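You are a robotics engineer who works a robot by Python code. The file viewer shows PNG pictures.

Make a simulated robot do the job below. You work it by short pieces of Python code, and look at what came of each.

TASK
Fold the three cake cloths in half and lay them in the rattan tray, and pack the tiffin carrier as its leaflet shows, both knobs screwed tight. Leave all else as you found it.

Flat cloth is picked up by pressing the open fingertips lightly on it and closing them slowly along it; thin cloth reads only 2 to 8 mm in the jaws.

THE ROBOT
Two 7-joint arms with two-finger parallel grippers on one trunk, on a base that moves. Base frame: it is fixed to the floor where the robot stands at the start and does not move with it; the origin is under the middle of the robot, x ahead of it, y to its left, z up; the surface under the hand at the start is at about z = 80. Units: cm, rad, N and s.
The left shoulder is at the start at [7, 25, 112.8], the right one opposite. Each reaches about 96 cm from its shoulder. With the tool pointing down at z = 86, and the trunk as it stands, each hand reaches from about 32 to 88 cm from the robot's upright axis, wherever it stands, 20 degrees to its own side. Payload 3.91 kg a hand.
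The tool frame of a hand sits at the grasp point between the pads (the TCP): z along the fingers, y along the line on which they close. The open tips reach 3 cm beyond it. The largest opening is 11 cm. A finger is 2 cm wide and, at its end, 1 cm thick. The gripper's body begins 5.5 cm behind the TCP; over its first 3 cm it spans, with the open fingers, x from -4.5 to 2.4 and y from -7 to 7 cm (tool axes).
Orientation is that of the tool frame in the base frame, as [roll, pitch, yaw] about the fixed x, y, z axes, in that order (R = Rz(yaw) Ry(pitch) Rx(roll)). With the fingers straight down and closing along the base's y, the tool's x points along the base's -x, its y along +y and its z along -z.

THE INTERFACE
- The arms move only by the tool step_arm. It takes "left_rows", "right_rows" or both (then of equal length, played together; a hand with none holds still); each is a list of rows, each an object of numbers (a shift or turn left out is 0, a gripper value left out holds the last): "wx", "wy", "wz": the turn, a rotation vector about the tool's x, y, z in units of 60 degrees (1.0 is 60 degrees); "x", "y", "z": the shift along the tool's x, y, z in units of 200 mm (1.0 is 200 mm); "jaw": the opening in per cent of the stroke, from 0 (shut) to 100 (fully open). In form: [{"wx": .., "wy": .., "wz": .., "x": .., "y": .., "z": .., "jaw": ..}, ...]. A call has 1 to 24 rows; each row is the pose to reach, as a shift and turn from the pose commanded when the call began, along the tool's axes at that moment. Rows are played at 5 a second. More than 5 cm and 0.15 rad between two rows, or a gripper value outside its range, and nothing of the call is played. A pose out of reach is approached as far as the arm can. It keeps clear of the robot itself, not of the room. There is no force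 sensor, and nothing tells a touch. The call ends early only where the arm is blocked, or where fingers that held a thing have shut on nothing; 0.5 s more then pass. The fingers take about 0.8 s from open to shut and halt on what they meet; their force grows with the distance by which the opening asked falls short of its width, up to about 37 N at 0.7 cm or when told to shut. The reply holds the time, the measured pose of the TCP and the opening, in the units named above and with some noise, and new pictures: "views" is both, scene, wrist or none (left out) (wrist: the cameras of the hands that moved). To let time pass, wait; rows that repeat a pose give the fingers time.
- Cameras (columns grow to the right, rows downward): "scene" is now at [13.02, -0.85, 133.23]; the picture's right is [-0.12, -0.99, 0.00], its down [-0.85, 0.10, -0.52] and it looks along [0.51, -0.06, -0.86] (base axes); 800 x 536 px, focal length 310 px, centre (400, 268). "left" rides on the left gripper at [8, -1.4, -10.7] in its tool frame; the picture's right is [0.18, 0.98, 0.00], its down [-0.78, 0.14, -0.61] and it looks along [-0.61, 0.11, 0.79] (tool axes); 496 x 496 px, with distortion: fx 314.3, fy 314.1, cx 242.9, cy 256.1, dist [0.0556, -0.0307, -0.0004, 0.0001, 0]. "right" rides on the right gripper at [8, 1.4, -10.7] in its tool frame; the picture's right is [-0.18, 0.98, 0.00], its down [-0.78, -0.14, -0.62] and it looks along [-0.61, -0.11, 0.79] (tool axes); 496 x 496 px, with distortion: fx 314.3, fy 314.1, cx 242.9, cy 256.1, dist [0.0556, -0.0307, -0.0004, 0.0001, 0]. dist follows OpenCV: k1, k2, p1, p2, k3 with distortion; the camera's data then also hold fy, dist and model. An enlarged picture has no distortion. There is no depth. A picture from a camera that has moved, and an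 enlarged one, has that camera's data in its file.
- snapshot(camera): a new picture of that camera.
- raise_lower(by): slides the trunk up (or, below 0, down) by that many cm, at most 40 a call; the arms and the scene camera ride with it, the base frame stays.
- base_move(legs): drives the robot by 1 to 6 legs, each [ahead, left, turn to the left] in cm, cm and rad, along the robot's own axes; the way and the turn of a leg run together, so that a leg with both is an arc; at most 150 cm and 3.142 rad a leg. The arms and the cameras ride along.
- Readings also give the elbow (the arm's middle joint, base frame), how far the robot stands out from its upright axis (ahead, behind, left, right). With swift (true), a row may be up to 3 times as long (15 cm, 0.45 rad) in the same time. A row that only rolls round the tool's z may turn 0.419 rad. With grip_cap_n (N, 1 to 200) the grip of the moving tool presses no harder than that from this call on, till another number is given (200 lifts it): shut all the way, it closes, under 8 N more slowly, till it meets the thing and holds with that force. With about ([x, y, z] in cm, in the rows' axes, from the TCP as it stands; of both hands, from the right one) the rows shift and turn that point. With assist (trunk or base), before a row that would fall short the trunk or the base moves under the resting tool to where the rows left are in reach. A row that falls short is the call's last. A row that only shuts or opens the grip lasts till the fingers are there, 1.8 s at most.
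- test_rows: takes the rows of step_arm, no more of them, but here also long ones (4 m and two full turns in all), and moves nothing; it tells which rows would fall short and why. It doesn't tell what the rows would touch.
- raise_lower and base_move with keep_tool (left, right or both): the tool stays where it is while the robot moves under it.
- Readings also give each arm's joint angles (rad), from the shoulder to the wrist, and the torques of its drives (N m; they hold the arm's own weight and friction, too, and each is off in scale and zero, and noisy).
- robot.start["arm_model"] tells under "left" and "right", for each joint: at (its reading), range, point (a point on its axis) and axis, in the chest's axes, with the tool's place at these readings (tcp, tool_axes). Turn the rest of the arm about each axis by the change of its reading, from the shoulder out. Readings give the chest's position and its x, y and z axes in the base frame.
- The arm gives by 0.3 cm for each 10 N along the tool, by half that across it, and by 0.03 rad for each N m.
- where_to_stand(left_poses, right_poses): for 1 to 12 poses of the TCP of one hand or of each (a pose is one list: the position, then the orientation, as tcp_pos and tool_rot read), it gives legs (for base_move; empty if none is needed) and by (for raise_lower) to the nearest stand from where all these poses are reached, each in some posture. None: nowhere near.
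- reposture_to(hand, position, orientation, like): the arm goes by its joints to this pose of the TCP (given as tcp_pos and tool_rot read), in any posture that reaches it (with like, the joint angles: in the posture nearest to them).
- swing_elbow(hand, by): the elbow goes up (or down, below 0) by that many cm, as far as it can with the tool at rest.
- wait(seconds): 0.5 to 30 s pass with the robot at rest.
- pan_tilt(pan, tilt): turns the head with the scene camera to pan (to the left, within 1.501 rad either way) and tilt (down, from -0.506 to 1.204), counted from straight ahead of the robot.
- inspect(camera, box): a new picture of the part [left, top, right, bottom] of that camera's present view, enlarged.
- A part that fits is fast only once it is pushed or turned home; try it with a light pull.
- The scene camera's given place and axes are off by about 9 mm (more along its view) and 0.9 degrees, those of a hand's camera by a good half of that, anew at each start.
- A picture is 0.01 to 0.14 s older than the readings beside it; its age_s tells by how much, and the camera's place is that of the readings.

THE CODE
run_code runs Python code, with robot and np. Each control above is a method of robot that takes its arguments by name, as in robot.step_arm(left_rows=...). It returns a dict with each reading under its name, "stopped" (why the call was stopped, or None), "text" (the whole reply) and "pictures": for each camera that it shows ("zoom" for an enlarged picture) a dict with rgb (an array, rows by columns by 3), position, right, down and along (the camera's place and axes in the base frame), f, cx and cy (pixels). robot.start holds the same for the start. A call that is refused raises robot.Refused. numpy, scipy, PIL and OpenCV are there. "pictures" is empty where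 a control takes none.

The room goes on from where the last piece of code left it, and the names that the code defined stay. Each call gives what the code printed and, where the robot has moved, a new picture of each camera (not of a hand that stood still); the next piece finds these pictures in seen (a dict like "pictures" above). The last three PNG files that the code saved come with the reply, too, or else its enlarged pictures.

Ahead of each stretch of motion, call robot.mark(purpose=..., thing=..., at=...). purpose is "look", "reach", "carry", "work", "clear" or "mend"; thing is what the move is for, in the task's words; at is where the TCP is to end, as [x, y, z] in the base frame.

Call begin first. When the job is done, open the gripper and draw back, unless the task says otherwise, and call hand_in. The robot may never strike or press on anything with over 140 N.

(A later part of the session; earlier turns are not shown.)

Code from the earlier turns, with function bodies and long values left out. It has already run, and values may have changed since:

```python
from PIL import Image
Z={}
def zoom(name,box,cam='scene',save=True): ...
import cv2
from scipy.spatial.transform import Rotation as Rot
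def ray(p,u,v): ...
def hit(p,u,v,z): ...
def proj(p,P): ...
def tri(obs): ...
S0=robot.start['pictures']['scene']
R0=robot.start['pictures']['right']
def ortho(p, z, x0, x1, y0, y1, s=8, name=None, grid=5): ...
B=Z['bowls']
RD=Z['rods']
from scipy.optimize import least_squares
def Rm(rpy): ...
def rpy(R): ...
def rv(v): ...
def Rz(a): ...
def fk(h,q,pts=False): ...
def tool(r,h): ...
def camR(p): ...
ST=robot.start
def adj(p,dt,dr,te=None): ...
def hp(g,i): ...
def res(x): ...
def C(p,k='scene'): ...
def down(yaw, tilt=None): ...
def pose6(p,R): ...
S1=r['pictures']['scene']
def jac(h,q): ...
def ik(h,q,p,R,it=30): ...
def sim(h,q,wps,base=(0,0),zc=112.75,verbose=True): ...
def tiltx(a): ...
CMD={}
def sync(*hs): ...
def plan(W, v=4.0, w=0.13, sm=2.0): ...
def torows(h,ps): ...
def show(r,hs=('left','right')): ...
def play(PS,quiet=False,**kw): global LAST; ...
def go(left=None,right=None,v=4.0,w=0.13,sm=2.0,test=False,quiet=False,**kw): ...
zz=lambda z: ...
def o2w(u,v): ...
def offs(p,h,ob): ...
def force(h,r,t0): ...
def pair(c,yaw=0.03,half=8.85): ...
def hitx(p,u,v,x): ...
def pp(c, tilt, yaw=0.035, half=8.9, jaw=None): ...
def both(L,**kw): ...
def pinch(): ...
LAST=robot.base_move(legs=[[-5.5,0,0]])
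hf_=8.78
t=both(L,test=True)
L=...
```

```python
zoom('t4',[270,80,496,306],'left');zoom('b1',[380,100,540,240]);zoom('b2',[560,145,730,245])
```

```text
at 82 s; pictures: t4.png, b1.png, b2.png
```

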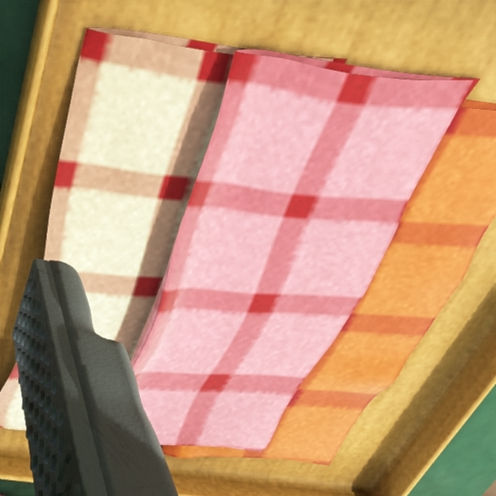

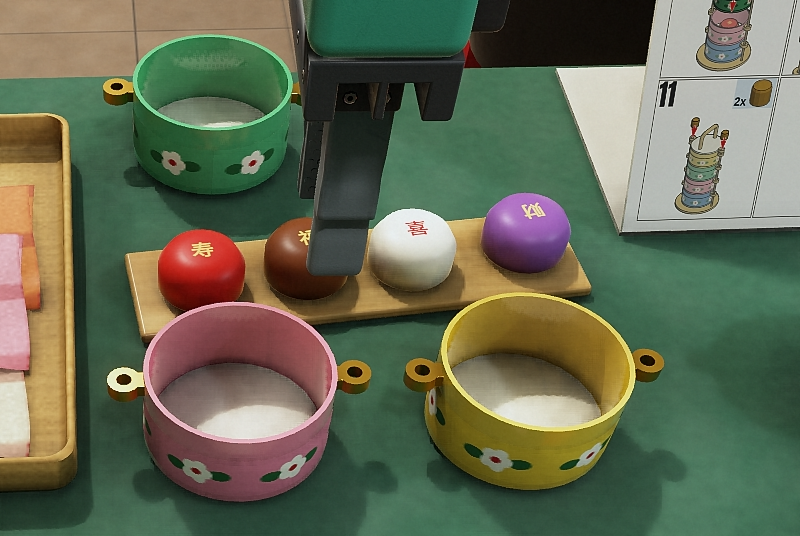

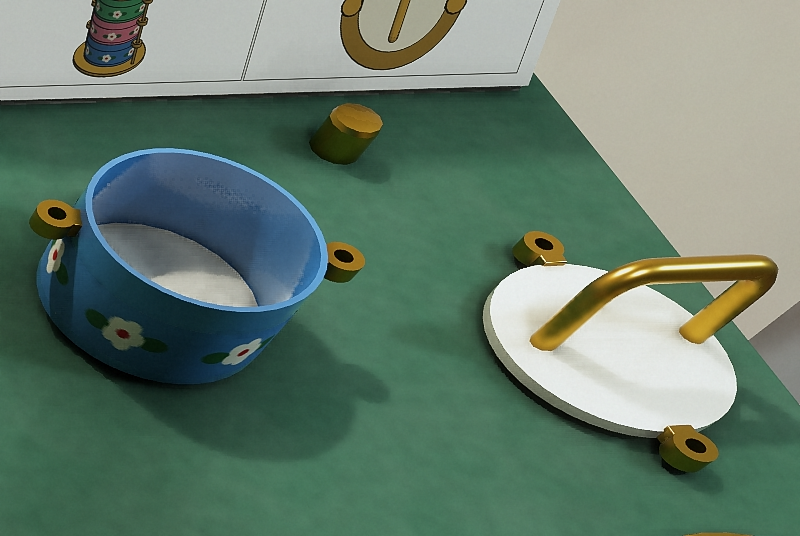

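```python
A=C(Z['t3']);Bq=C(Z['t4'],'left')
for a,b in [((460,274),(263,304)),((357,282),(299,206)),((564,275),(214,381)),((252,285),(354,88)),((247,223),(479,79)),((215,361),(235,50)),((447,338),(160,300)),((343,347),(192,195)),((197,466),(87,28)),((275,167),(520,104)),((322,449),(55,175)),((437,431),(46,282))]:
    print(tri([(A,*a),(Bq,*b)]))
b1=C(Z['b1']);b2=C(Z['b2']);Bc=C(B);RDc=C(RD)
print('ears')
for n,a,b in [('pinkL',(122,380),(43,367)),('pinkR',(354,372),(229,345)),('yelL',(421,371),(283,339)),('yelR',(648,361),(459,315)),('grL',(116,87),(103,122))]:
    print(n,tri([(b1,*a),(Bc,*b)]))
for n,a,b in [('blueL',(56,213),(603,269)),('blueR',(344,256),(768,282))]: print(n,tri([(b2,*a),(Bc,*b)]))
for n,a,b in [('lidfar',(544,243),(186,23)),('lidnear',(694,445),(251,148))]: print(n,tri([(b2,*a),(RDc,*b)]))
```

```text
(array([64.721, 52.089, 81.474]), [0.11125045927154148, 0.1112504592715474])
(array([63.915, 57.987, 81.501]), [0.020507832015507862, 0.02050783201548774])
(array([64.526, 46.059, 81.343]), [0.054123871047546936, 0.054123871047521095])
(array([63.546, 63.962, 81.606]), [0.0015134693805983065, 0.001513469380609743])
(array([69.051, 65.446, 81.599]), [0.07175393010769139, 0.07175393010769629])
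(array([57.172, 64.509, 81.875]), [0.026806408784361732, 0.02680640878437432])
(array([58.328, 51.74 , 82.493]), [0.04901549232925621, 0.04901549232925399])
(array([57.996, 57.622, 82.002]), [0.09197951392181788, 0.09197951392182688])
(array([50.344, 64.084, 81.136]), [0.04962683279563833, 0.049626832795635546])
(array([72.104, 64.458, 82.319]), [0.7625199866289747, 0.7625199866289661])
(array([50.701, 57.378, 81.941]), [0.021976913557725946, 0.021976913557730817])
(array([51.837, 51.461, 82.095]), [0.03256599656233948, 0.03256599656234273])
ears
pinkL (array([54.259, 34.347, 84.146]), [0.007563146959367026, 0.007563146959376181])
pinkR (array([54.819, 21.079, 84.091]), [0.024490704191045893, 0.02449070419104365])
yelL (array([55.066, 17.17 , 83.91 ]), [0.018145642996218937, 0.01814564299622629])
yelR (array([55.857,  3.859, 83.875]), [0.004404683110698115, 0.004404683110684718])
grL (array([82.042, 35.007, 84.245]), [0.022887548773784187, 0.02288754877380995])
blueL (array([59.428, -7.865, 83.734]), [0.0017338221739491596, 0.0017338221739555094])
blueR (array([ 56.477, -20.798,  83.725]), [0.02734886257991132, 0.02734886257991026])
lidfar (array([ 61.223, -35.741,  79.9  ]), [0.015441034733459381, 0.01544103473348544])
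lidnear (array([ 48.02 , -36.514,  79.734]), [0.013890963561954309, 0.013890963561953028])
at 82 s; pictures: none, as the robot has not moved
```

```python
d2r=np.pi/180
def simh(h,q,wps,base,zc=112.75):
    off=np.array([base[0]+0.6,base[1],zc])
    for p,R in wps:
        q=sim(h,q,[(p,R)],base,zc,verbose=False);tp,TR,P=fk(h,q,True);f=P[5]-P[3]
        print(np.array(p).round(0),'err %.2f'%np.linalg.norm(tp+off-p),q.round(2),'elb',(P[3]+off).round(0),'fore %.0f slope %.0f'%(np.arctan2(f[1],f[0])/d2r,np.arcsin(-f[2]/np.linalg.norm(f))/d2r))
    return q
for base in [(-0.5,27)]:
    simh('right',LAST['right_joint angles'],[([52,-13,100],down(77*d2r)),([52,-13,86],down(77*d2r)),([30,-34.3,110],down(86*d2r)),([30,-34.3,86.5],down(86*d2r)),([30,-34.3,110],down(86*d2r)),([66.9,22,100],down(98*d2r)),([66.9,22,84.5],down(98*d2r)),([35,-34.5,110],down(61*d2r)),([35,-34.5,85],down(61*d2r)),([35,-34.5,110],down(61*d2r)),([75.6,27.8,100],down(90*d2r)),([75.6,27.8,86],down(90*d2r)),([53.5,-35,100],down(90*d2r)),([35,-34.5,112],down(0)),([68.6,-28.4,84],down(90*d2r))],base)
zoom('w1',[400,0,560,130]);zoom('w2',[0,0,220,180])
```

```text
[ 52 -13 100] err 0.00 [ 1.71  1.21 -1.58  1.9  -1.48  1.67 -0.66] elb [ 22. -35. 115.] fore 36 slope -6
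[ 52 -13  86] err 0.00 [ 1.5   1.21 -1.7   1.89 -1.65  1.4  -0.65] elb [ 23. -35. 111.] fore 36 slope 10
[ 30. -34. 110.] err 0.23 [ 1.66  1.86 -1.18  1.97 -1.4   2.01 -1.36] elb [ -3. -37. 113.] fore 4 slope -26
[ 30. -34.  86.] err 0.00 [ 1.5   1.95 -1.73  2.04 -1.65  1.36 -1.4 ] elb [ -6. -36. 113.] fore 3 slope 12
[ 30. -34. 110.] err 0.02 [ 1.63  1.87 -1.16  1.97 -1.4   2.01 -1.37] elb [ -3. -37. 113.] fore 4 slope -26
[ 67.  22. 100.] err 0.00 [ 1.56  0.29 -1.39  1.3  -1.63  1.74 -0.71] elb [ 45.  -8. 113.] fore 54 slope -10
[67. 22. 84.] err 0.00 [ 1.36  0.29 -1.49  1.28 -1.77  1.54 -0.73] elb [ 45.  -8. 105.] fore 53 slope 2
[ 35. -34. 110.] err 0.00 [ 1.61  1.74 -1.16  1.87 -1.44  2.   -0.91] elb [  2. -38. 113.] fore 6 slope -25
[ 35. -34.  85.] err 0.00 [ 1.38  1.8  -1.66  1.93 -1.63  1.3  -0.93] elb [ -1. -37. 114.] fore 5 slope 16
[ 35. -34. 110.] err 0.00 [ 1.6   1.74 -1.16  1.87 -1.44  2.   -0.91] elb [  2. -38. 113.] fore 6 slope -25
[ 76.  28. 100.] err 0.02 [ 1.6  -0.03 -1.4   0.68 -1.69  1.7  -0.86] elb [ 46.   5. 114.] fore 38 slope -7
[76. 28. 86.] err 0.00 [ 1.42 -0.04 -1.46  0.67 -1.75  1.52 -0.87] elb [ 46.   5. 107.] fore 37 slope 3
[ 54. -35. 100.] err 0.00 [ 1.5   1.36 -1.33  1.46 -1.61  1.75 -1.47] elb [ 17. -37. 113.] fore 3 slope -10
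[ 35. -34. 112.] err 0.54 [ 1.5   1.73 -1.02  1.85 -1.42  2.01  0.16] elb [  2. -38. 114.] fore 6 slope -27
[ 69. -28.  84.] err 0.00 [ 1.28  0.91 -1.31  0.99 -1.74  1.5  -1.52] elb [ 32. -28. 106.] fore 0 slope 4
at 82 s; pictures: w1.png, w2.png
```

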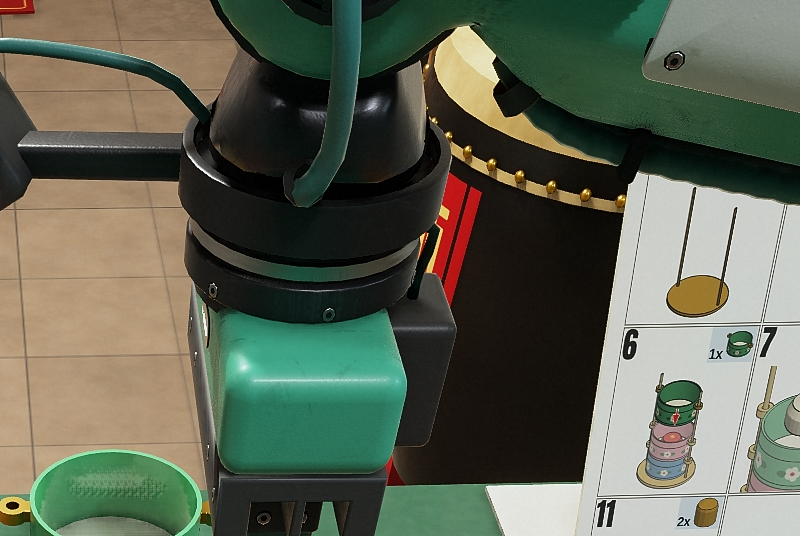

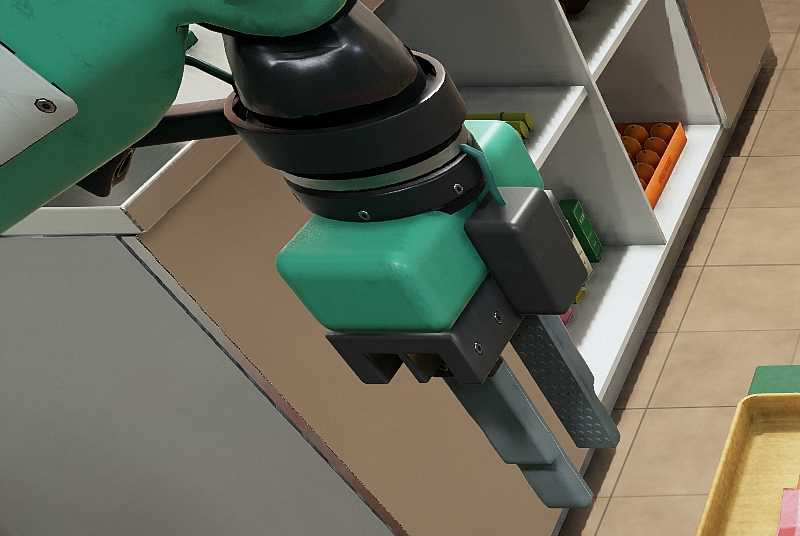

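```python
robot.mark(purpose="reach",thing="blue tier of the tiffin carrier",at=[52,-13,86.5])
r=robot.raise_lower(by=8)
r=robot.base_move(legs=[[7.3,-5.2,0]])
LAST=robot.pan_tilt(pan=-0.75,tilt=0.8);print(LAST['text']);sync();S4=LAST['pictures']['scene']
for n,P in dict(r1=[35.5,-28,103],r2=[34.6,-41,103],b1=[35.5,-28,80.6],blue=[57,-14,85],green=[80.6,27.8,85]).items(): print(n,proj(C(S4),P))
```

```text
time_s: 86.8
left_tcp_pos: [51.23, 56.67, 113.99]
left_tool_rot: [-3.141, -0.005, 1.574]
left_gripper_width: 3.48
left_joint angles: [1.637, 1.012, -1.302, 1.958, 1.723, -1.861, -0.592]
left_joint torques: [17.89, -1.23, 10.87, -2.08, 0.02, 0.24, 0.03]
left_elbow: [29.29, 84.71, 122.51]
right_tcp_pos: [51.08, 20.76, 113.88]
right_tool_rot: [3.138, -0.002, 1.568]
right_gripper_width: 3.45
right_joint angles: [1.808, 0.483, -1.52, 1.847, -1.332, 1.663, -0.192]
right_joint torques: [19.58, -1.59, 6.71, 1.71, -0.49, 0.24, 0.17]
right_elbow: [41.49, -15.1, 129.08]
trunk travel left (down, up): [-64.0, 30.0]
robot x, y, heading: [-0.4, 26.62, -0.004]
stands out: [57.0, 29.0, 66.0, 49.0]
chest position: [-0.2, 27.0, 120.44]
chest axes: [[1.0, -0.0037, -0.0039], [0.0037, 1.0, -0.0008], [0.0039, 0.0008, 1.0]]
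head pan, tilt: [-0.75, 0.801]
r1 [490.437 231.845]
r2 [527.002 209.116]
b1 [471.901 300.168]
blue [375.746 271.538]
green [173.916 306.682]
at 87 s; pictures: scene, right, left
```

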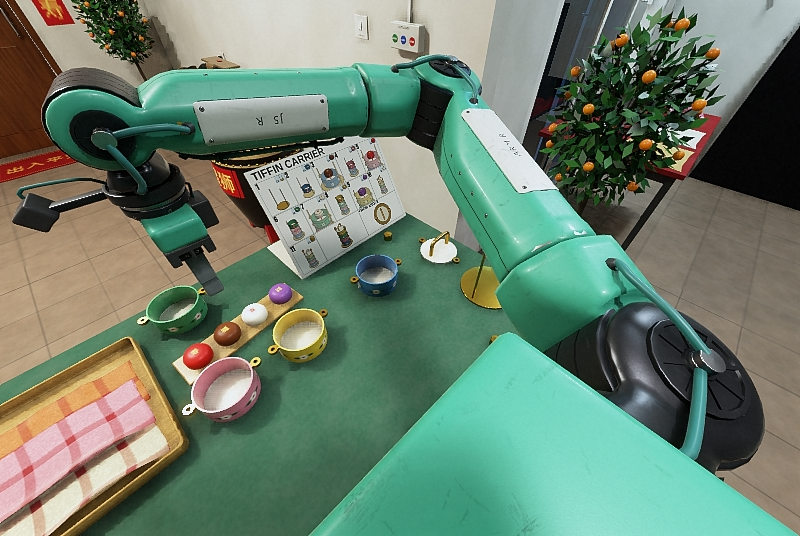

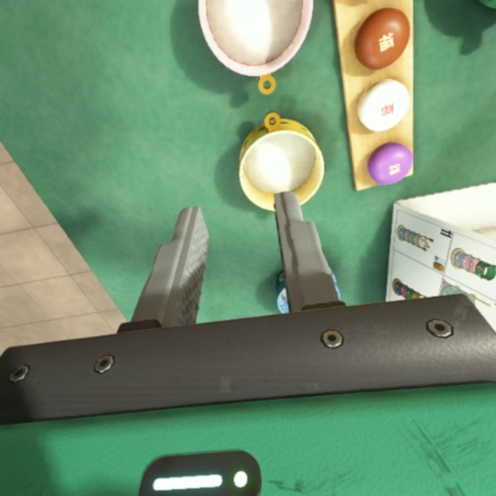

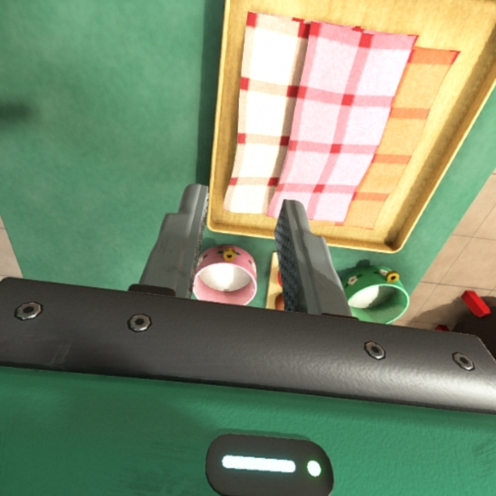

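```python
zoom('m1',[335,240,425,310]);zoom('m2',[165,275,345,430]);zoom('m3',[190,0,430,240],'right')
```

```text
at 87 s; pictures: m1.png, m2.png, m3.png
```

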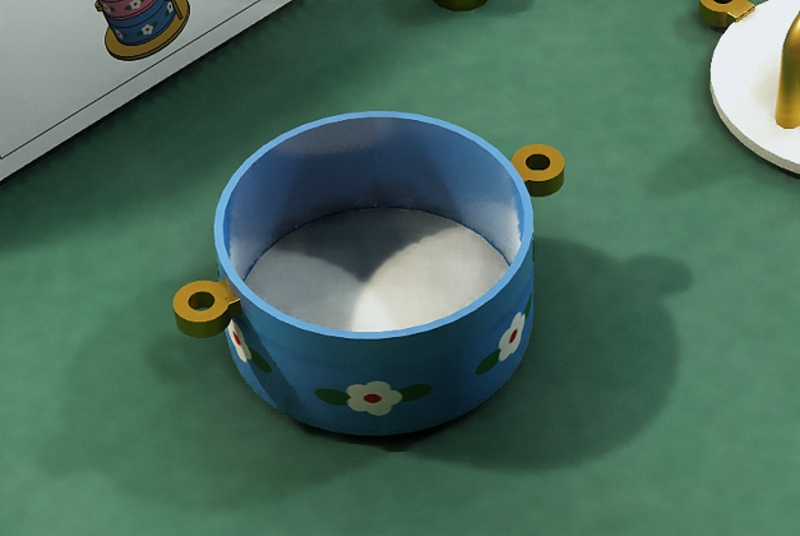

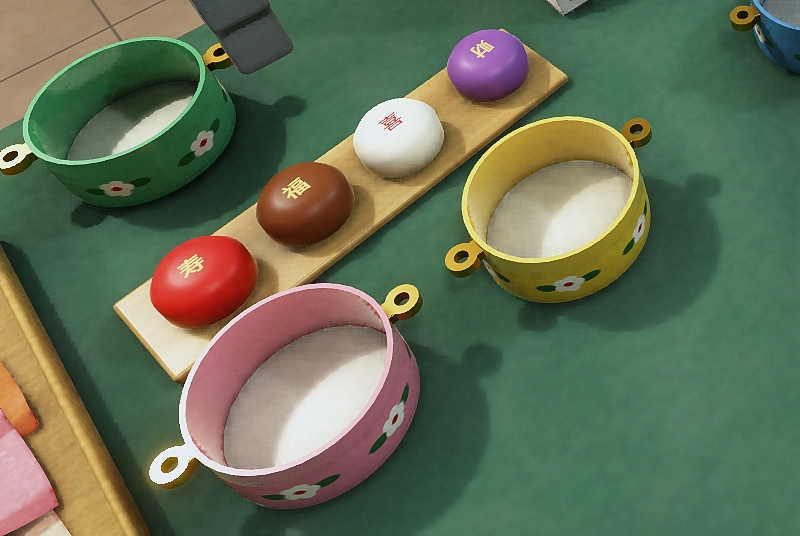

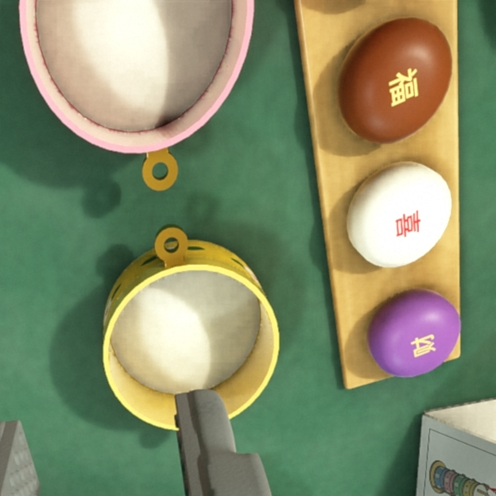

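```python
m1,m2,m3=C(Z['m1']),C(Z['m2']),C(Z['m3'],'right')
for n,a,b in [('pinkR',(402,299),(160,171)),('yelL',(461,257),(171,244)),('brown',(296,188),(403,88)),('white',(391,121),(408,224)),('purple',(482,48),(424,347)),('board',(568,77),(345,388))]:
    print(n,tri([(m2,*a),(m3,*b)]))
def fitcirc(P):
    P=np.array(P)[:,:2];A=np.c_[2*P,np.ones(len(P))];s=np.linalg.lstsq(A,(P**2).sum(1),rcond=None)[0];r=np.sqrt(s[2]+s[0]**2+s[1]**2);return s[:2],r,np.linalg.norm(P-s[:2],axis=1)-r
for z in (85.2,):
    a,b=hit(m1,202,301,z),hit(m1,538,162,z);print('blue ears',a,b,(a+b)/2,np.linalg.norm(a-b),np.arctan2(*(a-b)[[1,0]])/d2r)
    print('hole',np.linalg.norm(hit(m1,189,301,z)-hit(m1,215,301,z)),'ear',np.linalg.norm(hit(m1,173,301,z)-hit(m1,231,301,z)))
for z in (85.2,85.5,85.8):
    print(z,fitcirc([hit(m1,*uv,z) for uv in [(215,226),(380,111),(533,222),(372,339)]]),fitcirc([hit(m1,*uv,z) for uv in [(224,226),(380,117),(524,222),(372,332)]]))
print(hit(m1,376,436,80),hit(m1,378,207,80.5))
```

```text
pinkR (array([54.425, 20.884, 84.53 ]), [0.6227909624453671, 0.6227909624453714])
yelL (array([54.556, 17.024, 84.498]), [0.6320320745956698, 0.632032074595668])
brown (array([67.447, 22.245, 83.393]), [0.5593349963399448, 0.5593349963399362])
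white (array([68.448, 15.284, 83.201]), [0.5705928627045732, 0.5705928627045685])
purple (array([70.185,  7.359, 83.209]), [0.4934282309046956, 0.49342823090468835])
board (array([66.139,  3.434, 80.044]), [0.5886213614566156, 0.5886213614566258])
blue ears [58.507 -8.09  85.2  ] [ 55.703 -20.798  85.2  ] [ 57.105 -14.444  85.2  ] 13.013819448279309 77.55812910179725
hole 0.8619620439408093 ear 1.922838429122882
85.2 (array([ 57.48 , -14.741]), np.float64(5.480153850945288), array([-0.03 ,  0.029, -0.031,  0.031])) (array([ 57.477, -14.737]), np.float64(5.1692607960011365), array([-0.028,  0.027, -0.028,  0.029]))
85.5 (array([ 57.244, -14.556]), np.float64(5.451739572970286), array([-0.03 ,  0.029, -0.031,  0.031])) (array([ 57.241, -14.552]), np.float64(5.142458480377198), array([-0.027,  0.027, -0.028,  0.029]))
85.8 (array([ 57.009, -14.372]), np.float64(5.423325294995774), array([-0.03 ,  0.029, -0.03 ,  0.031])) (array([ 57.006, -14.368]), np.float64(5.115656164753247), array([-0.027,  0.026, -0.028,  0.029]))
[ 53.575 -11.144  80.   ] [ 61.585 -18.157  80.5  ]
at 87 s; pictures: none, as the robot has not moved
```

```python
for k in ('m1','m2'): print(k,Z[k]['position'],Z[k]['along'],Z[k]['right'])
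for i in range(3):
    p=robot.snapshot(camera='scene')['pictures']['scene'];print(p['position'],np.round(p['along'],4).tolist())
for i in range(2):
    p=robot.snapshot(camera='right')['pictures']['right'];print(p['position'],np.round(p['along'],4).tolist())
print(Z['m3']['position'],tool(LAST,'right'))
a=ortho(C(S0),80.2,25,85,-25,70,s=8);b=ortho(C(S1),80.2,25,85,-25,70,s=8)
Image.fromarray(np.vstack([a,b])).save('o2.png')
ortho(C(S4),80.2,25,90,-45,70,s=8,name='o4')
```

```text
m1 [ 11.4   20.87 142.76] [ 0.505 -0.477 -0.719] [-0.684 -0.729  0.003]
m2 [ 11.4   20.87 142.76] [ 0.505 -0.477 -0.719] [-0.684 -0.729  0.003]
[ 11.4   20.87 142.76] [0.5049, -0.4773, -0.7192]
[ 11.4   20.87 142.76] [0.5049, -0.4773, -0.7192]
[ 11.4   20.87 142.76] [0.5049, -0.4773, -0.7192]
[ 52.61  28.77 124.63] [-0.1092, -0.6056, -0.7883]
[ 52.61  28.77 124.63] [-0.1092, -0.6056, -0.7883]
[ 52.61  28.77 124.63] (array([ 51.08,  20.76, 113.88]), array([[ 0.003,  1.   ,  0.004],
       [ 1.   , -0.003,  0.002],
       [ 0.002,  0.004, -1.   ]]))
at 87 s; pictures: o2.png, o4.png
```

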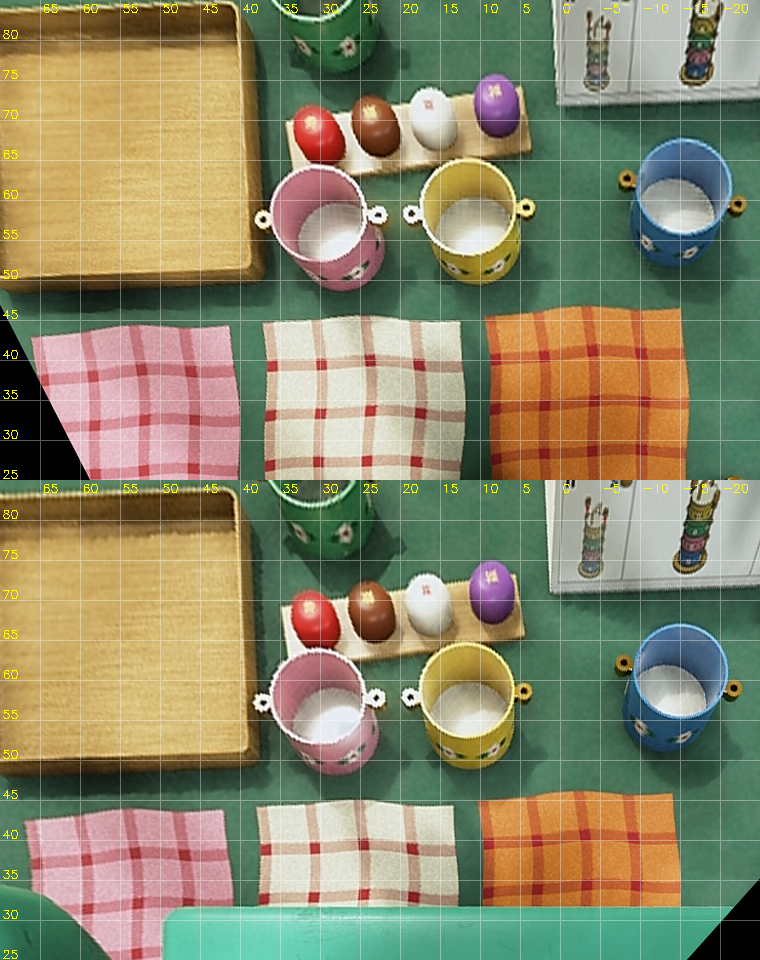

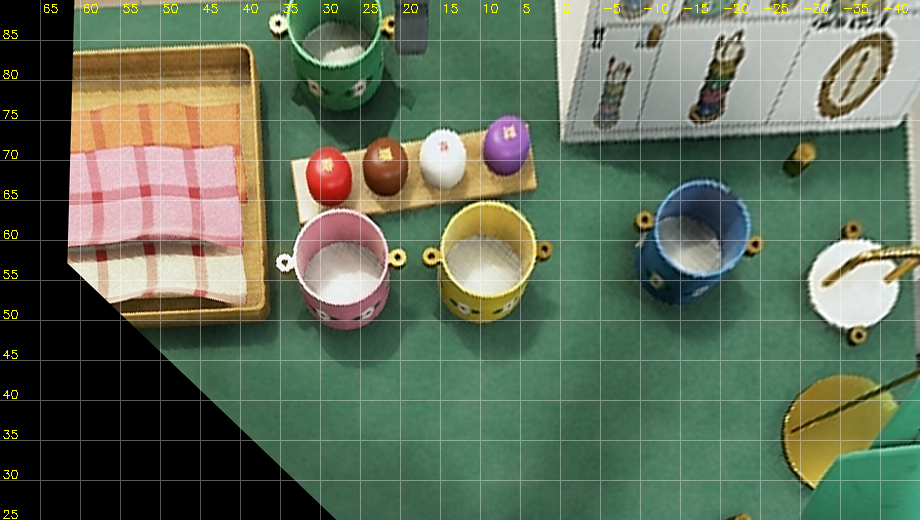

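```python
def grip_pose(c,hd,z,rad=5.28):
    R=down(hd);return np.array([c[0],c[1],z])-rad*R[:,1],R
p,R=grip_pose([56.9,-14.1],77.5*d2r,93)
r=go(right=[(p+[0,5,9],R,23),(p,R)],v=[4.3,3])
zoom('w',[130,80,430,380],'right');zoom('rods',[440,180,570,320])
```

```text
["right joints allow a turn about the tool's z of: [3.665, -2.269]"]
t 90.3 rows 13
r [ 51.69 -12.95  93.02] rot [-3.14   0.     1.356] w 2.55 d [-0.055  0.007  0.02 ] dr [0.    0.002 0.003] 
  q [1.52, 1.204, -1.724, 1.899, -1.655, 1.384, -0.656] elb [22.2, -34.77, 119.2] tq [12.75, -0.39, 6.57, 4.48, -0.57, 0.3, 0.24]
at 90 s; pictures: scene, right, w.png, rods.png
```

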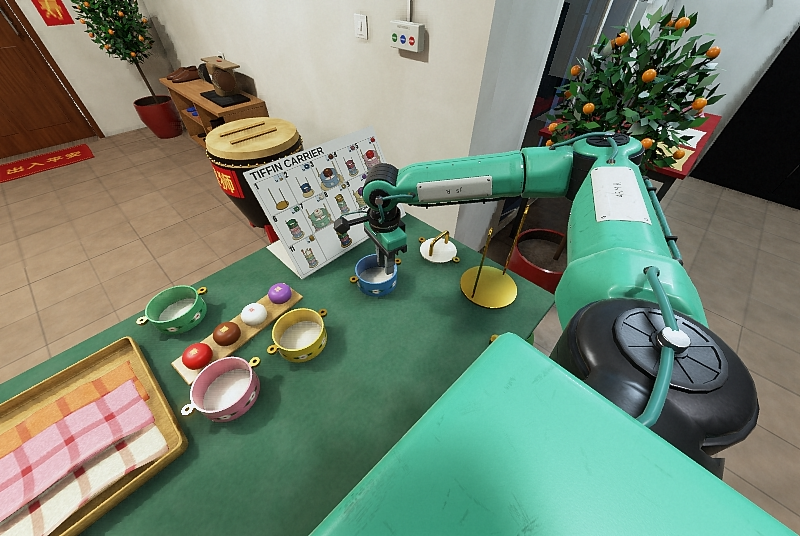

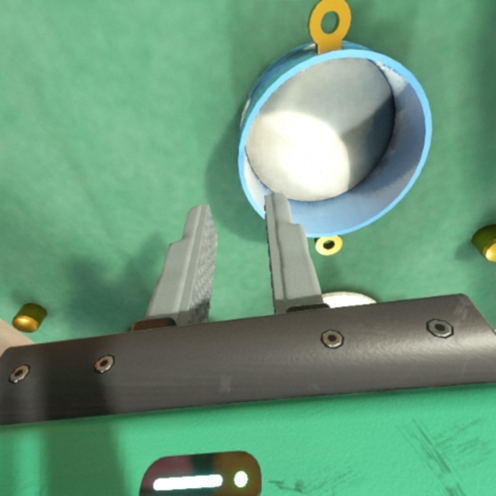

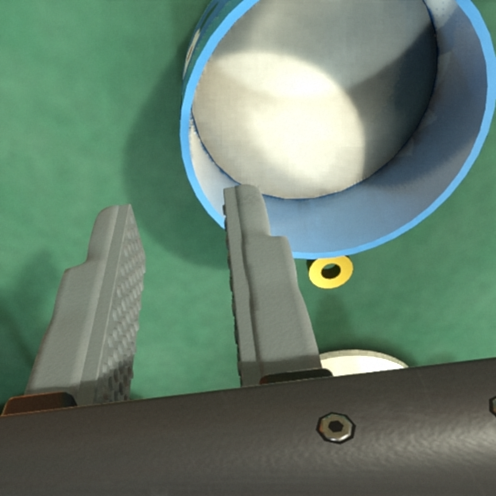

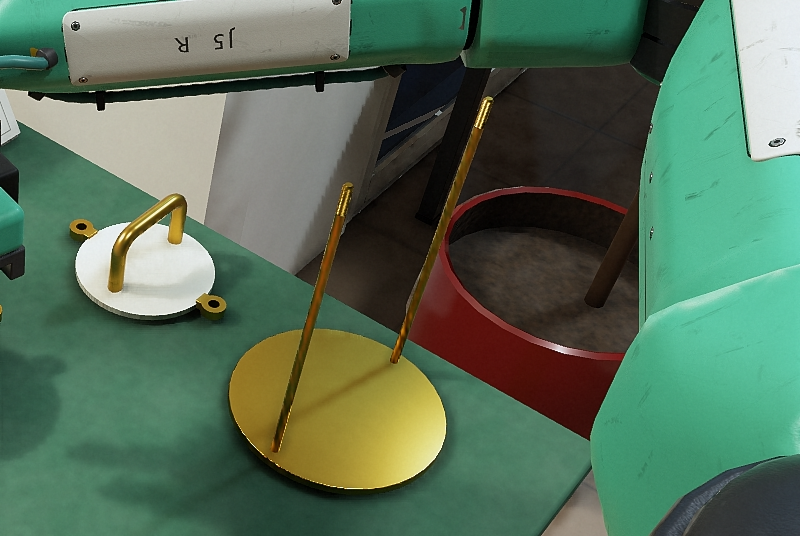

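```python
W0={'blue':seen['right']};W0t={'blue':tool(LAST,'right')}
zoom('e1',[280,0,380,100],'right');zoom('e2',[280,195,380,295],'right',save=False)
zoom('tips',[465,190,550,250]);zoom('feet',[450,255,530,315])
def blob(p,u,v,r=12,dark=True):
    im=p['rgb'].astype(float);x0,y0=int(u-r),int(v-r);pa=im[y0:y0+2*r+1,x0:x0+2*r+1];c=pa[r-1:r+2,r-1:r+2].mean((0,1))
    return c
```

```text
at 90 s; pictures: e1.png, tips.png, feet.png
```

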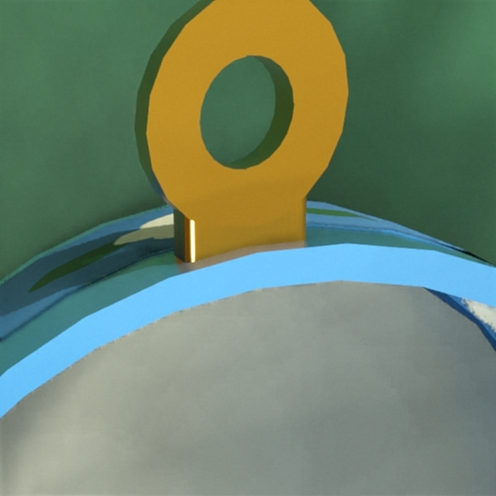

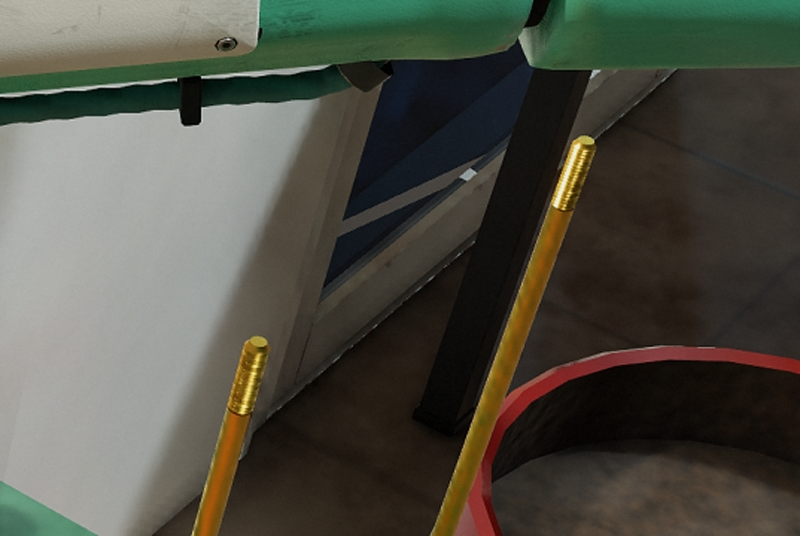

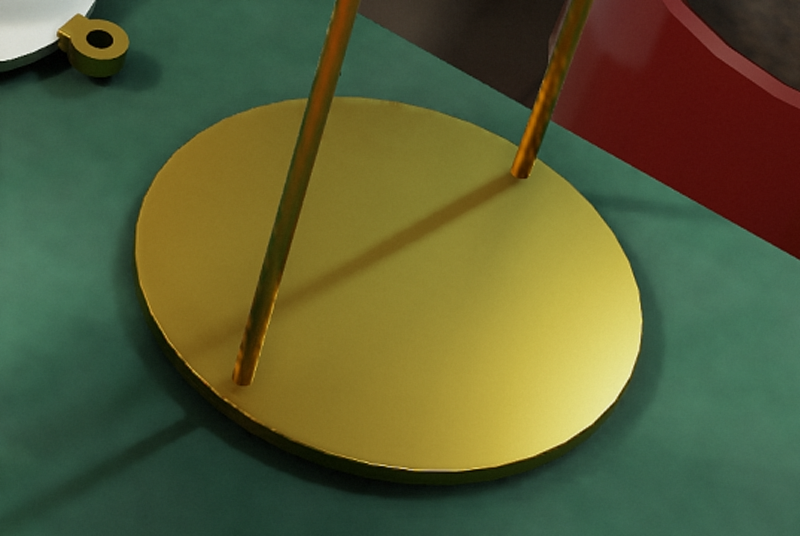

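```python
def ring(c,r,n=48,R=np.eye(3)):
    a=np.linspace(0,2*np.pi,n,endpoint=False);return np.array(c)+np.c_[r*np.cos(a),r*np.sin(a),0*a]@R.T
def draw(p,items,name=None,scale=1):
    im=np.ascontiguousarray(p['rgb']).copy()
    if scale!=1: im=cv2.resize(im,None,fx=scale,fy=scale,interpolation=cv2.INTER_CUBIC)
    for P,col in items:
        for u,v in np.atleast_2d(proj(p,P)):
            if abs(u)<3000 and abs(v)<3000: cv2.circle(im,(int((u*scale-.5)*8),int((v*scale-.5)*8)),8,col,-1,cv2.LINE_AA,3)
    if name: Image.fromarray(im).save(name+'.png')
    return im
def samp(p,uv):
    uv=np.array(uv,np.float32)-0.5
    return cv2.remap(p['rgb'].astype(np.float32),uv[...,0],uv[...,1],cv2.INTER_LINEAR,borderValue=(np.nan,)*3)
def edges(p,c,r,R=np.eye(3),n=60,span=0.25,minc=10,angs=None):
    # strongest colour edge along each radius near the circle; gives pixels
    a=np.linspace(0,2*np.pi,n,endpoint=False) if angs is None else angs;ds=np.linspace(-span,span,41);out=[]
    for t in a:
        P=np.array(c)+np.outer(r+ds,R@[np.cos(t),np.sin(t),0]);uv=proj(p,P);s=samp(p,uv[None])[0]
        if np.isnan(s).any(): continue
        g=np.linalg.norm(s[4:]-s[:-4],axis=1);i=int(g.argmax())
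        if g[i]<minc or i<2 or i>len(g)-3: continue
        w=np.clip(g-0.6*g[i],0,None)*(abs(np.arange(len(g))-i)<6);k=(w*np.arange(len(g))).sum()/w.sum()+2
        out.append([np.interp(k,np.arange(41),uv[:,0]),np.interp(k,np.arange(41),uv[:,1])])
    return np.array(out)
def rfit(P):
    P=np.array(P)[:,:2];c,r,_=fitcirc(P)
    s=least_squares(lambda x:np.linalg.norm(P-x[:2],axis=1)-x[2],np.r_[c,r],loss='cauchy',f_scale=0.015);return s.x,(abs(s.fun)<0.03).mean(),len(P)
e1,e2,wf=C(Z['e1'],'right'),C(Z['e2'],'right'),C(W0['blue'],'right')
for z in (84.8,85.2):
    a=hit(e1,247,112,z);b=hit(wf,329,244.5,z)
    fa=rfit([hit(e1,*uv,z) for uv in edges(e1,a,0.96,span=.15)]);fb=rfit([hit(e2,*uv,z) for uv in edges(e2,b,0.96,span=.2)])
    print(z,a,b,fa,fb,np.linalg.norm(fa[0][:2]-fb[0][:2]))
    c=(a+b)/2
    for dz in (.3,.5):
        print('  rim',dz,rfit([hit(wf,*uv,z+dz) for uv in edges(wf,c+zz(dz),5.44,span=.2)]),c)
draw(e2,[(ring(b,.43),(255,0,0)),(ring(b,.96),(255,0,0))],'o')
```

```text
84.8 [58.556 -7.676 84.8  ] [ 55.642 -20.334  84.8  ] (array([58.55 , -7.687,  0.94 ]), np.float64(0.918918918918919), 37) (array([ 55.625, -20.353,   0.937]), np.float64(0.8275862068965517), 58) 12.999275686662846
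  rim 0.3 (array([ 57.114, -14.122,   5.484]), np.float64(0.9565217391304348), 46) [ 57.099 -14.005  84.8  ]
  rim 0.5 (array([ 57.091, -14.041,   5.433]), np.float64(0.9454545454545454), 55) [ 57.099 -14.005  84.8  ]
85.2 [58.481 -7.629 85.2  ] [ 55.63  -20.015  85.2  ] (array([58.475, -7.641,  0.92 ]), np.float64(0.85), 40) (array([ 55.614, -20.033,   0.917]), np.float64(0.8421052631578947), 57) 12.717723653171827
  rim 0.3 (array([ 57.071, -13.943,   5.371]), np.float64(0.9090909090909091), 44) [ 57.055 -13.822  85.2  ]
  rim 0.5 (array([ 57.048, -13.848,   5.313]), np.float64(0.9074074074074074), 54) [ 57.055 -13.822  85.2  ]
at 90 s; pictures: o.png
```

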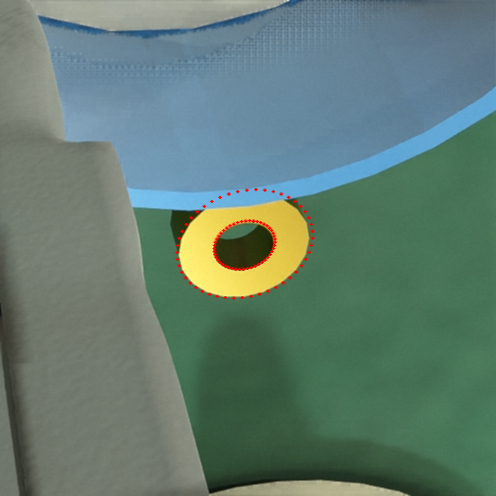

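```python
sync('right')
p,R=grip_pose([57.09,-14.02],77.0*d2r,85.9,5.225)
r=go(right=[(p+zz(3.5),R),(p,R)],v=[2,1.6],sm=1.5)
zoom('g0',[320,30,460,170],'right',save=False);G0=robot.snapshot(camera='right')['pictures']['right']
r=go(right=[(None,None,0)],sm=0)
zoom('g1',[320,30,460,170],'right')
```

```text
["right joints allow a turn about the tool's z of: [3.665, -2.269]"]
t 92.0 rows 6
r [ 51.98 -12.86  85.88] rot [3.138 0.005 1.339] w 2.55 d [-0.019 -0.015 -0.02 ] dr [-0.006 -0.002 -0.005] 
  q [1.398, 1.155, -1.759, 1.834, -1.744, 1.257, -0.628] elb [23.71, -34.01, 116.88] tq [13.08, 1.3, 6.3, 4.67, -0.34, 0.2, 0.16]
["right joints allow a turn about the tool's z of: [3.665, -2.269]"]
t 92.5 rows 1
r [ 51.92 -12.93  85.87] rot [3.14  0.005 1.337] w 0.37 d [-0.079 -0.085 -0.03 ] dr [-0.005 -0.    -0.007] 
  q [1.398, 1.157, -1.759, 1.836, -1.742, 1.257, -0.628] elb [23.6, -34.0, 116.88] tq [13.7, 1.44, 6.7, 4.96, -0.5, 0.07, 0.19]
at 93 s; pictures: scene, right, g1.png
```

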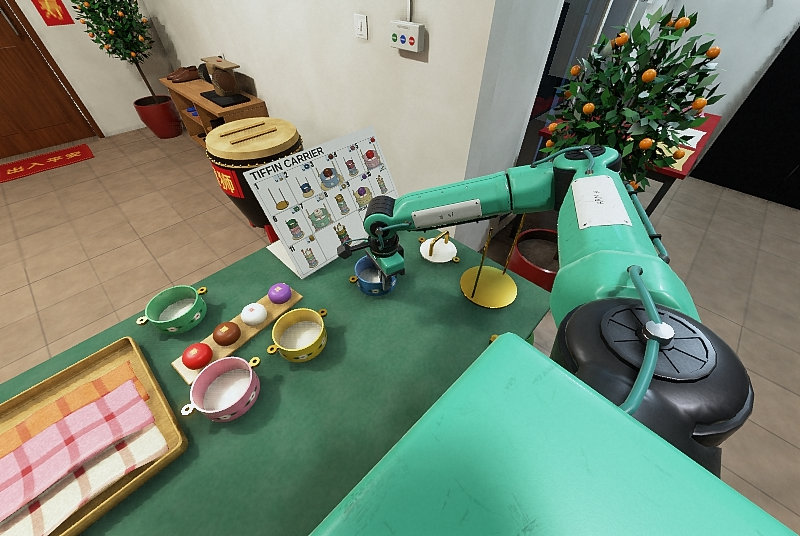

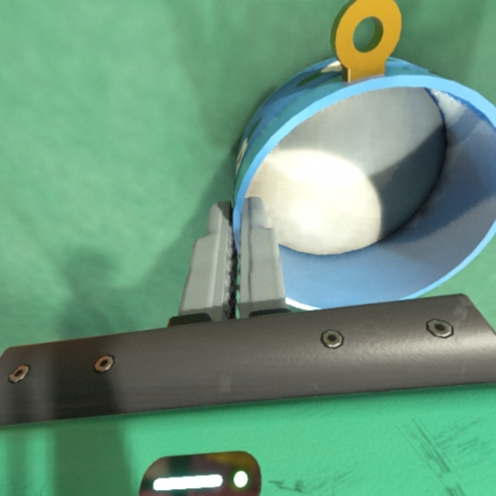

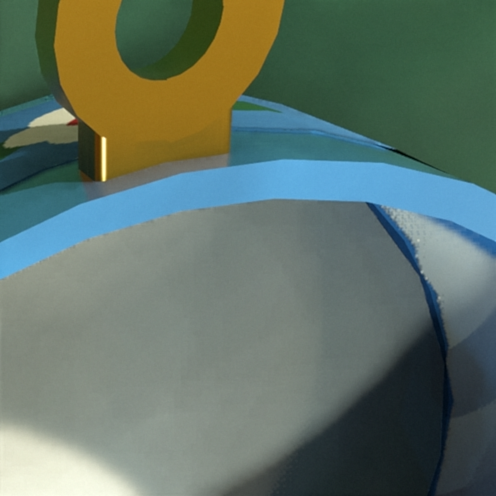

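```python
G1=seen['right'];G1t=tool(LAST,'right')
robot.mark(purpose="carry",thing="blue tier of the tiffin carrier",at=[29.9,-34.3,86.5])
R86=down(86*d2r)
r=go(right=[(CMD['right'][0]+zz(5),),([49,-17,110],down(80*d2r)),([39.5,-31,111.5],R86)],v=[2.2,4,3.5],sm=2.5)
P1=robot.snapshot(camera='right')['pictures']['right'];P1t=tool(LAST,'right')
print(proj(C(P1,'right'),[[35.5,-28.05,103],[34.6,-41.05,103]]))
zoom('p1',[90,80,330,320],'right');zoom('s1',[420,130,570,270])
```

```text
["right joints allow a turn about the tool's z of: [4.189, -1.745]"]
t 95.9 rows 15
r [ 39.35 -31.02 111.48] rot [-3.142  0.002  1.499] w 0.37 d [-0.15 -0.02 -0.02] dr [-0.002 -0.    -0.002] 
  q [1.723, 1.667, -1.424, 1.92, -1.484, 1.852, -1.237] elb [4.21, -38.07, 120.08] tq [5.35, -4.94, 6.93, 2.85, -0.52, 0.25, 0.24]
[[162.948 142.334]
 [215.395 296.027]]
at 96 s; pictures: scene, right, p1.png, s1.png
```

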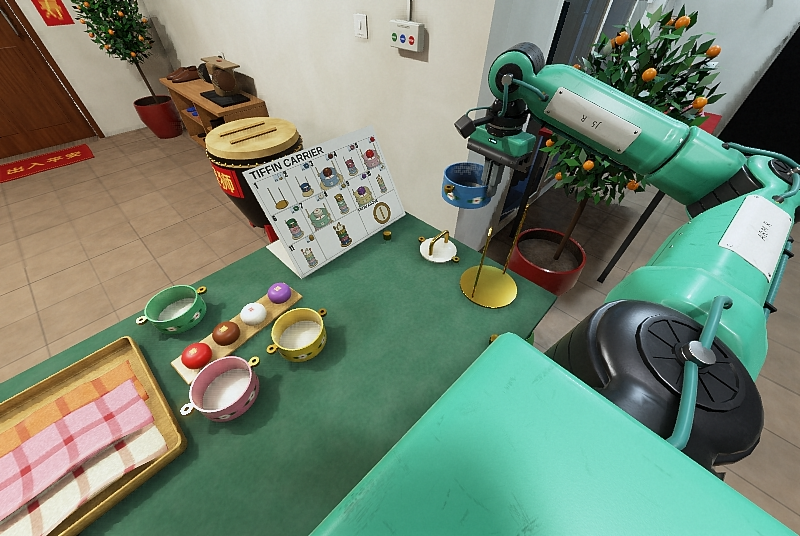

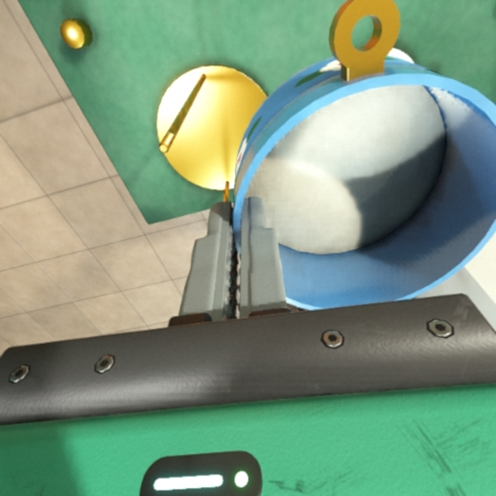

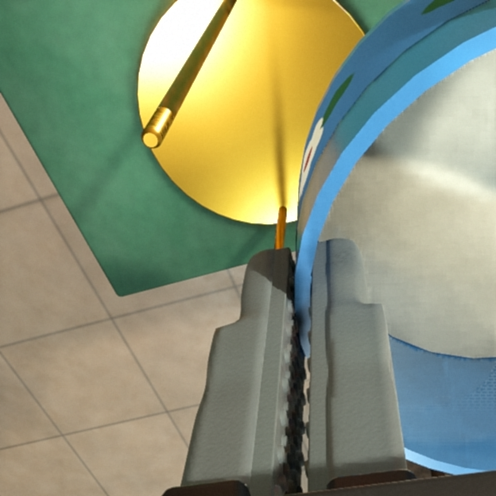

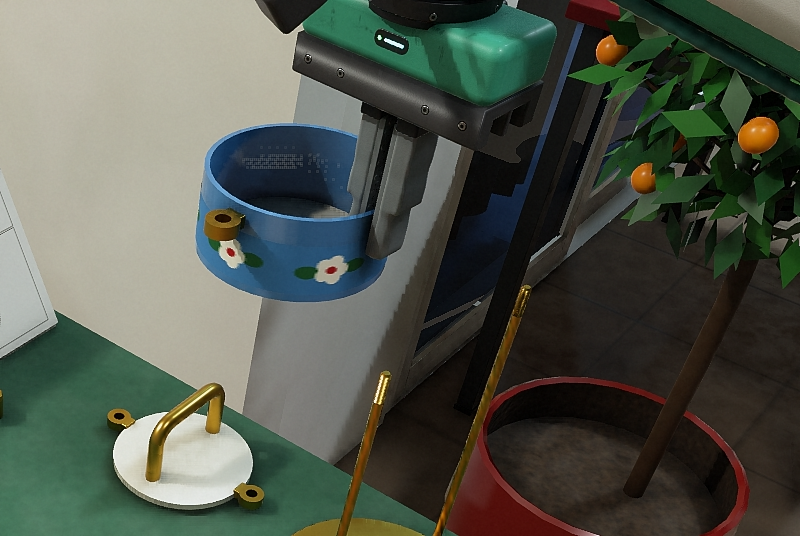

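```python
zoom('pa',[140,55,250,165],'right');zoom('pb',[180,140,265,225],'right');zoom('pe',[320,0,420,100],'right');zoom('pr',[226,40,496,310],'right',save=False);zoom('s1b',[435,135,535,215],save=False);zoom('tips1',[465,190,550,250],save=False)
```

```text
at 96 s; pictures: pa.png, pb.png, pe.png
```

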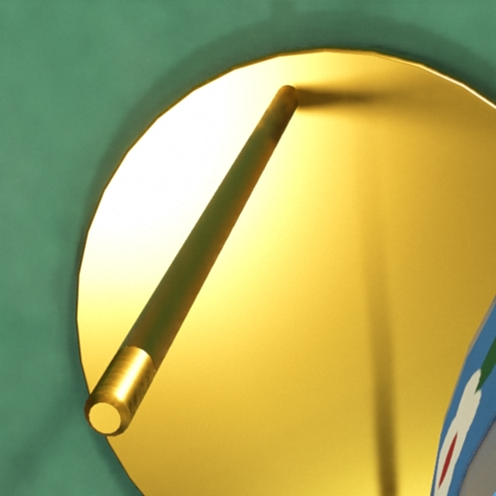

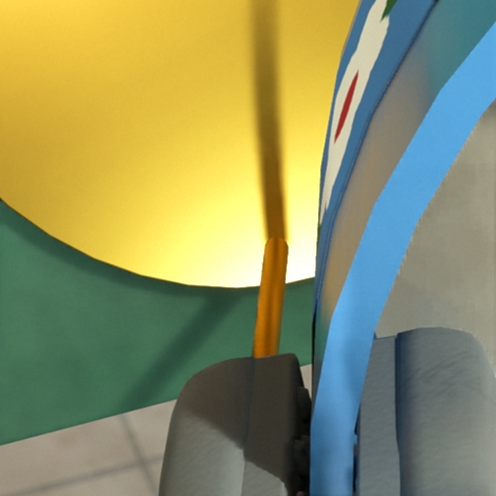

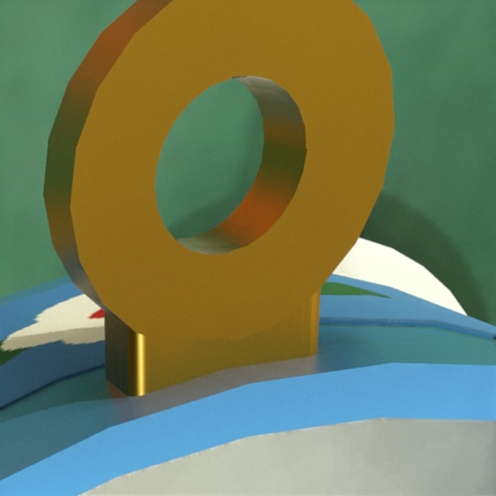

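```python
prs=[(R0,tool(ST,'right')),(W0['blue'],W0t['blue']),(G1,G1t),(P1,P1t)]
cT=np.mean([t[1].T@(p['position']-t[0]) for p,t in prs],0);RT=Rot.from_matrix([t[1].T@camR(p) for p,t in prs]).mean().as_matrix();print(cT,RT)
def tool_from_cam(p):
    R=camR(p)@RT.T;return np.array(p['position'])-R@cT,R
def inT(p):
    q=dict(p);q['position']=cT;q['right'],q['down'],q['along']=RT.T;return C(q,'right')
def hitplane(p,uv,c,n):
    uv=np.atleast_2d(uv)
    if p.get('dist') is not None:
        K=np.array([[p['f'],0,p['cx']],[0,p['fy'],p['cy']],[0,0,1.]]);xy=cv2.undistortPoints(uv[:,None].astype(float),K,np.array(p['dist'],float))[:,0]
    else: xy=(uv-[p['cx'],p['cy']])/p['f']
    d=np.array(p['along'])+np.outer(xy[:,0],p['right'])+np.outer(xy[:,1],p['down']);o=np.array(p['position'])
    return o+d*(((c-o)@n)/(d@n))[:,None]
BW=dict(ro=5.42,ri=5.12,dz=0.55,re=0.94,rh=0.43)
def fitbowl(prim,pear,c0,R0_,free=False,pear2=None,spans=(0.35,0.14,0.1),level=False):
    # c: centre between the ears' tops; R: x to ear 1, z up
    x=np.r_[c0,0,0,0,BW['dz'],BW['ri'],BW['re'],BW['rh']]
    def circles(x):
        c=x[:3];R=R0_@rv(x[3:6]);L=[(prim,c+R[:,2]*x[6],BW['ro']),(prim,c+R[:,2]*x[6],x[7]),(pear,c+R[:,0]*6.5,x[8]),(pear,c+R[:,0]*6.5,x[9])]
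        if pear2 is not None: L+=[(pear2,c-R[:,0]*6.5,x[8]),(pear2,c-R[:,0]*6.5,x[9])]
        return R,L
    for k,sp in enumerate(spans):
        R,L=circles(x);E=[edges(p,c,r,R,n=90 if r>2 else 40,span=sp if r>2 else min(sp,0.2)) for p,c,r in L]
        if k==0 and sp>0.2: E[1]=np.zeros((0,2))
        def f(x):
            R,L=circles(x);o=[np.linalg.norm(hitplane(p,e,c,R[:,2])-c,axis=1)-r for (p,c,r),e in zip(L,E) if len(e)]
            pr=(x[6:]-[BW['dz'],BW['ri'],BW['re'],BW['rh']])*(np.array([.05,.02,.02,.02]) if free else 20)
            return np.r_[np.concatenate(o),pr,x[3:5]*(100 if level else 0.5)]
        s=least_squares(f,x,loss='cauchy',f_scale=0.015);x=s.x
    R,L=circles(x);print('inl %.2f of %d'%((abs(s.fun)<0.03).mean(),len(s.fun)),'c',x[:3],'rot',x[3:6],'dims',x[6:])
    return x[:3],R,L
Rflip=np.diag([1,-1,-1.])
pe,pr_=inT(Z['pe']),inT(Z['pr'])
e=hit(pe,231,164,1.1);print(e)
cb,Rb,L=fitbowl(pr_,pe,[e[0]-6.5,e[1],1.1],Rflip,free=True)
a=draw(pr_,[(ring(c,r,90,Rb),(255,0,0)) for p,c,r in L]);b=draw(pe,[(ring(c,r,40,Rb),(255,0,0)) for p,c,r in L]);Image.fromarray(np.hstack([a,b])).save('o.png')
pa,pb=C(Z['pa'],'right'),C(Z['pb'],'right')
for z in (80.2,80.5,80.8):
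    f1,f2=hit(pa,287,97,z),hit(pb,275,248,z);o,d=ray(pa,104,418);s_=(f1[:2]-o[:2])@d[:2]/(d[:2]@d[:2]);print(f1,f2,np.linalg.norm(f1-f2),np.arctan2(*(f1-f2)[[1,0]])/d2r,o+s_*d)
# scale check: ear 1 from the hover and the grip pose
print(tri([(e1,247,112),(C(G0,'right'),368,34)]))
Image.fromarray(G0['rgb']).save('g0.png')
```

```text
[  8.02    1.496 -10.731] [[-0.178 -0.775 -0.606]
 [ 0.984 -0.14  -0.109]
 [-0.001 -0.616  0.788]]
[6.667 5.126 1.1  ]
inl 0.93 of 183 c [0.134 5.347 1.312] rot [-0.003 -0.008  0.027] dims [0.582 5.115 0.944 0.442]
[ 35.649 -28.237  80.2  ] [ 34.614 -41.453  80.2  ] 13.255710660368916 85.5233216967876 [ 35.605 -28.185 103.735]
[ 35.692 -28.201  80.5  ] [ 34.665 -41.321  80.5  ] 13.160150891008989 85.5233216967876 [ 35.648 -28.149 103.866]
[ 35.735 -28.164  80.8  ] [ 34.715 -41.189  80.8  ] 13.064591121649054 85.5233216967876 [ 35.692 -28.112 103.996]
(array([58.684, -7.702, 84.279]), [0.04605199522774552, 0.046051995227749186])
at 96 s; pictures: o.png, g0.png
```

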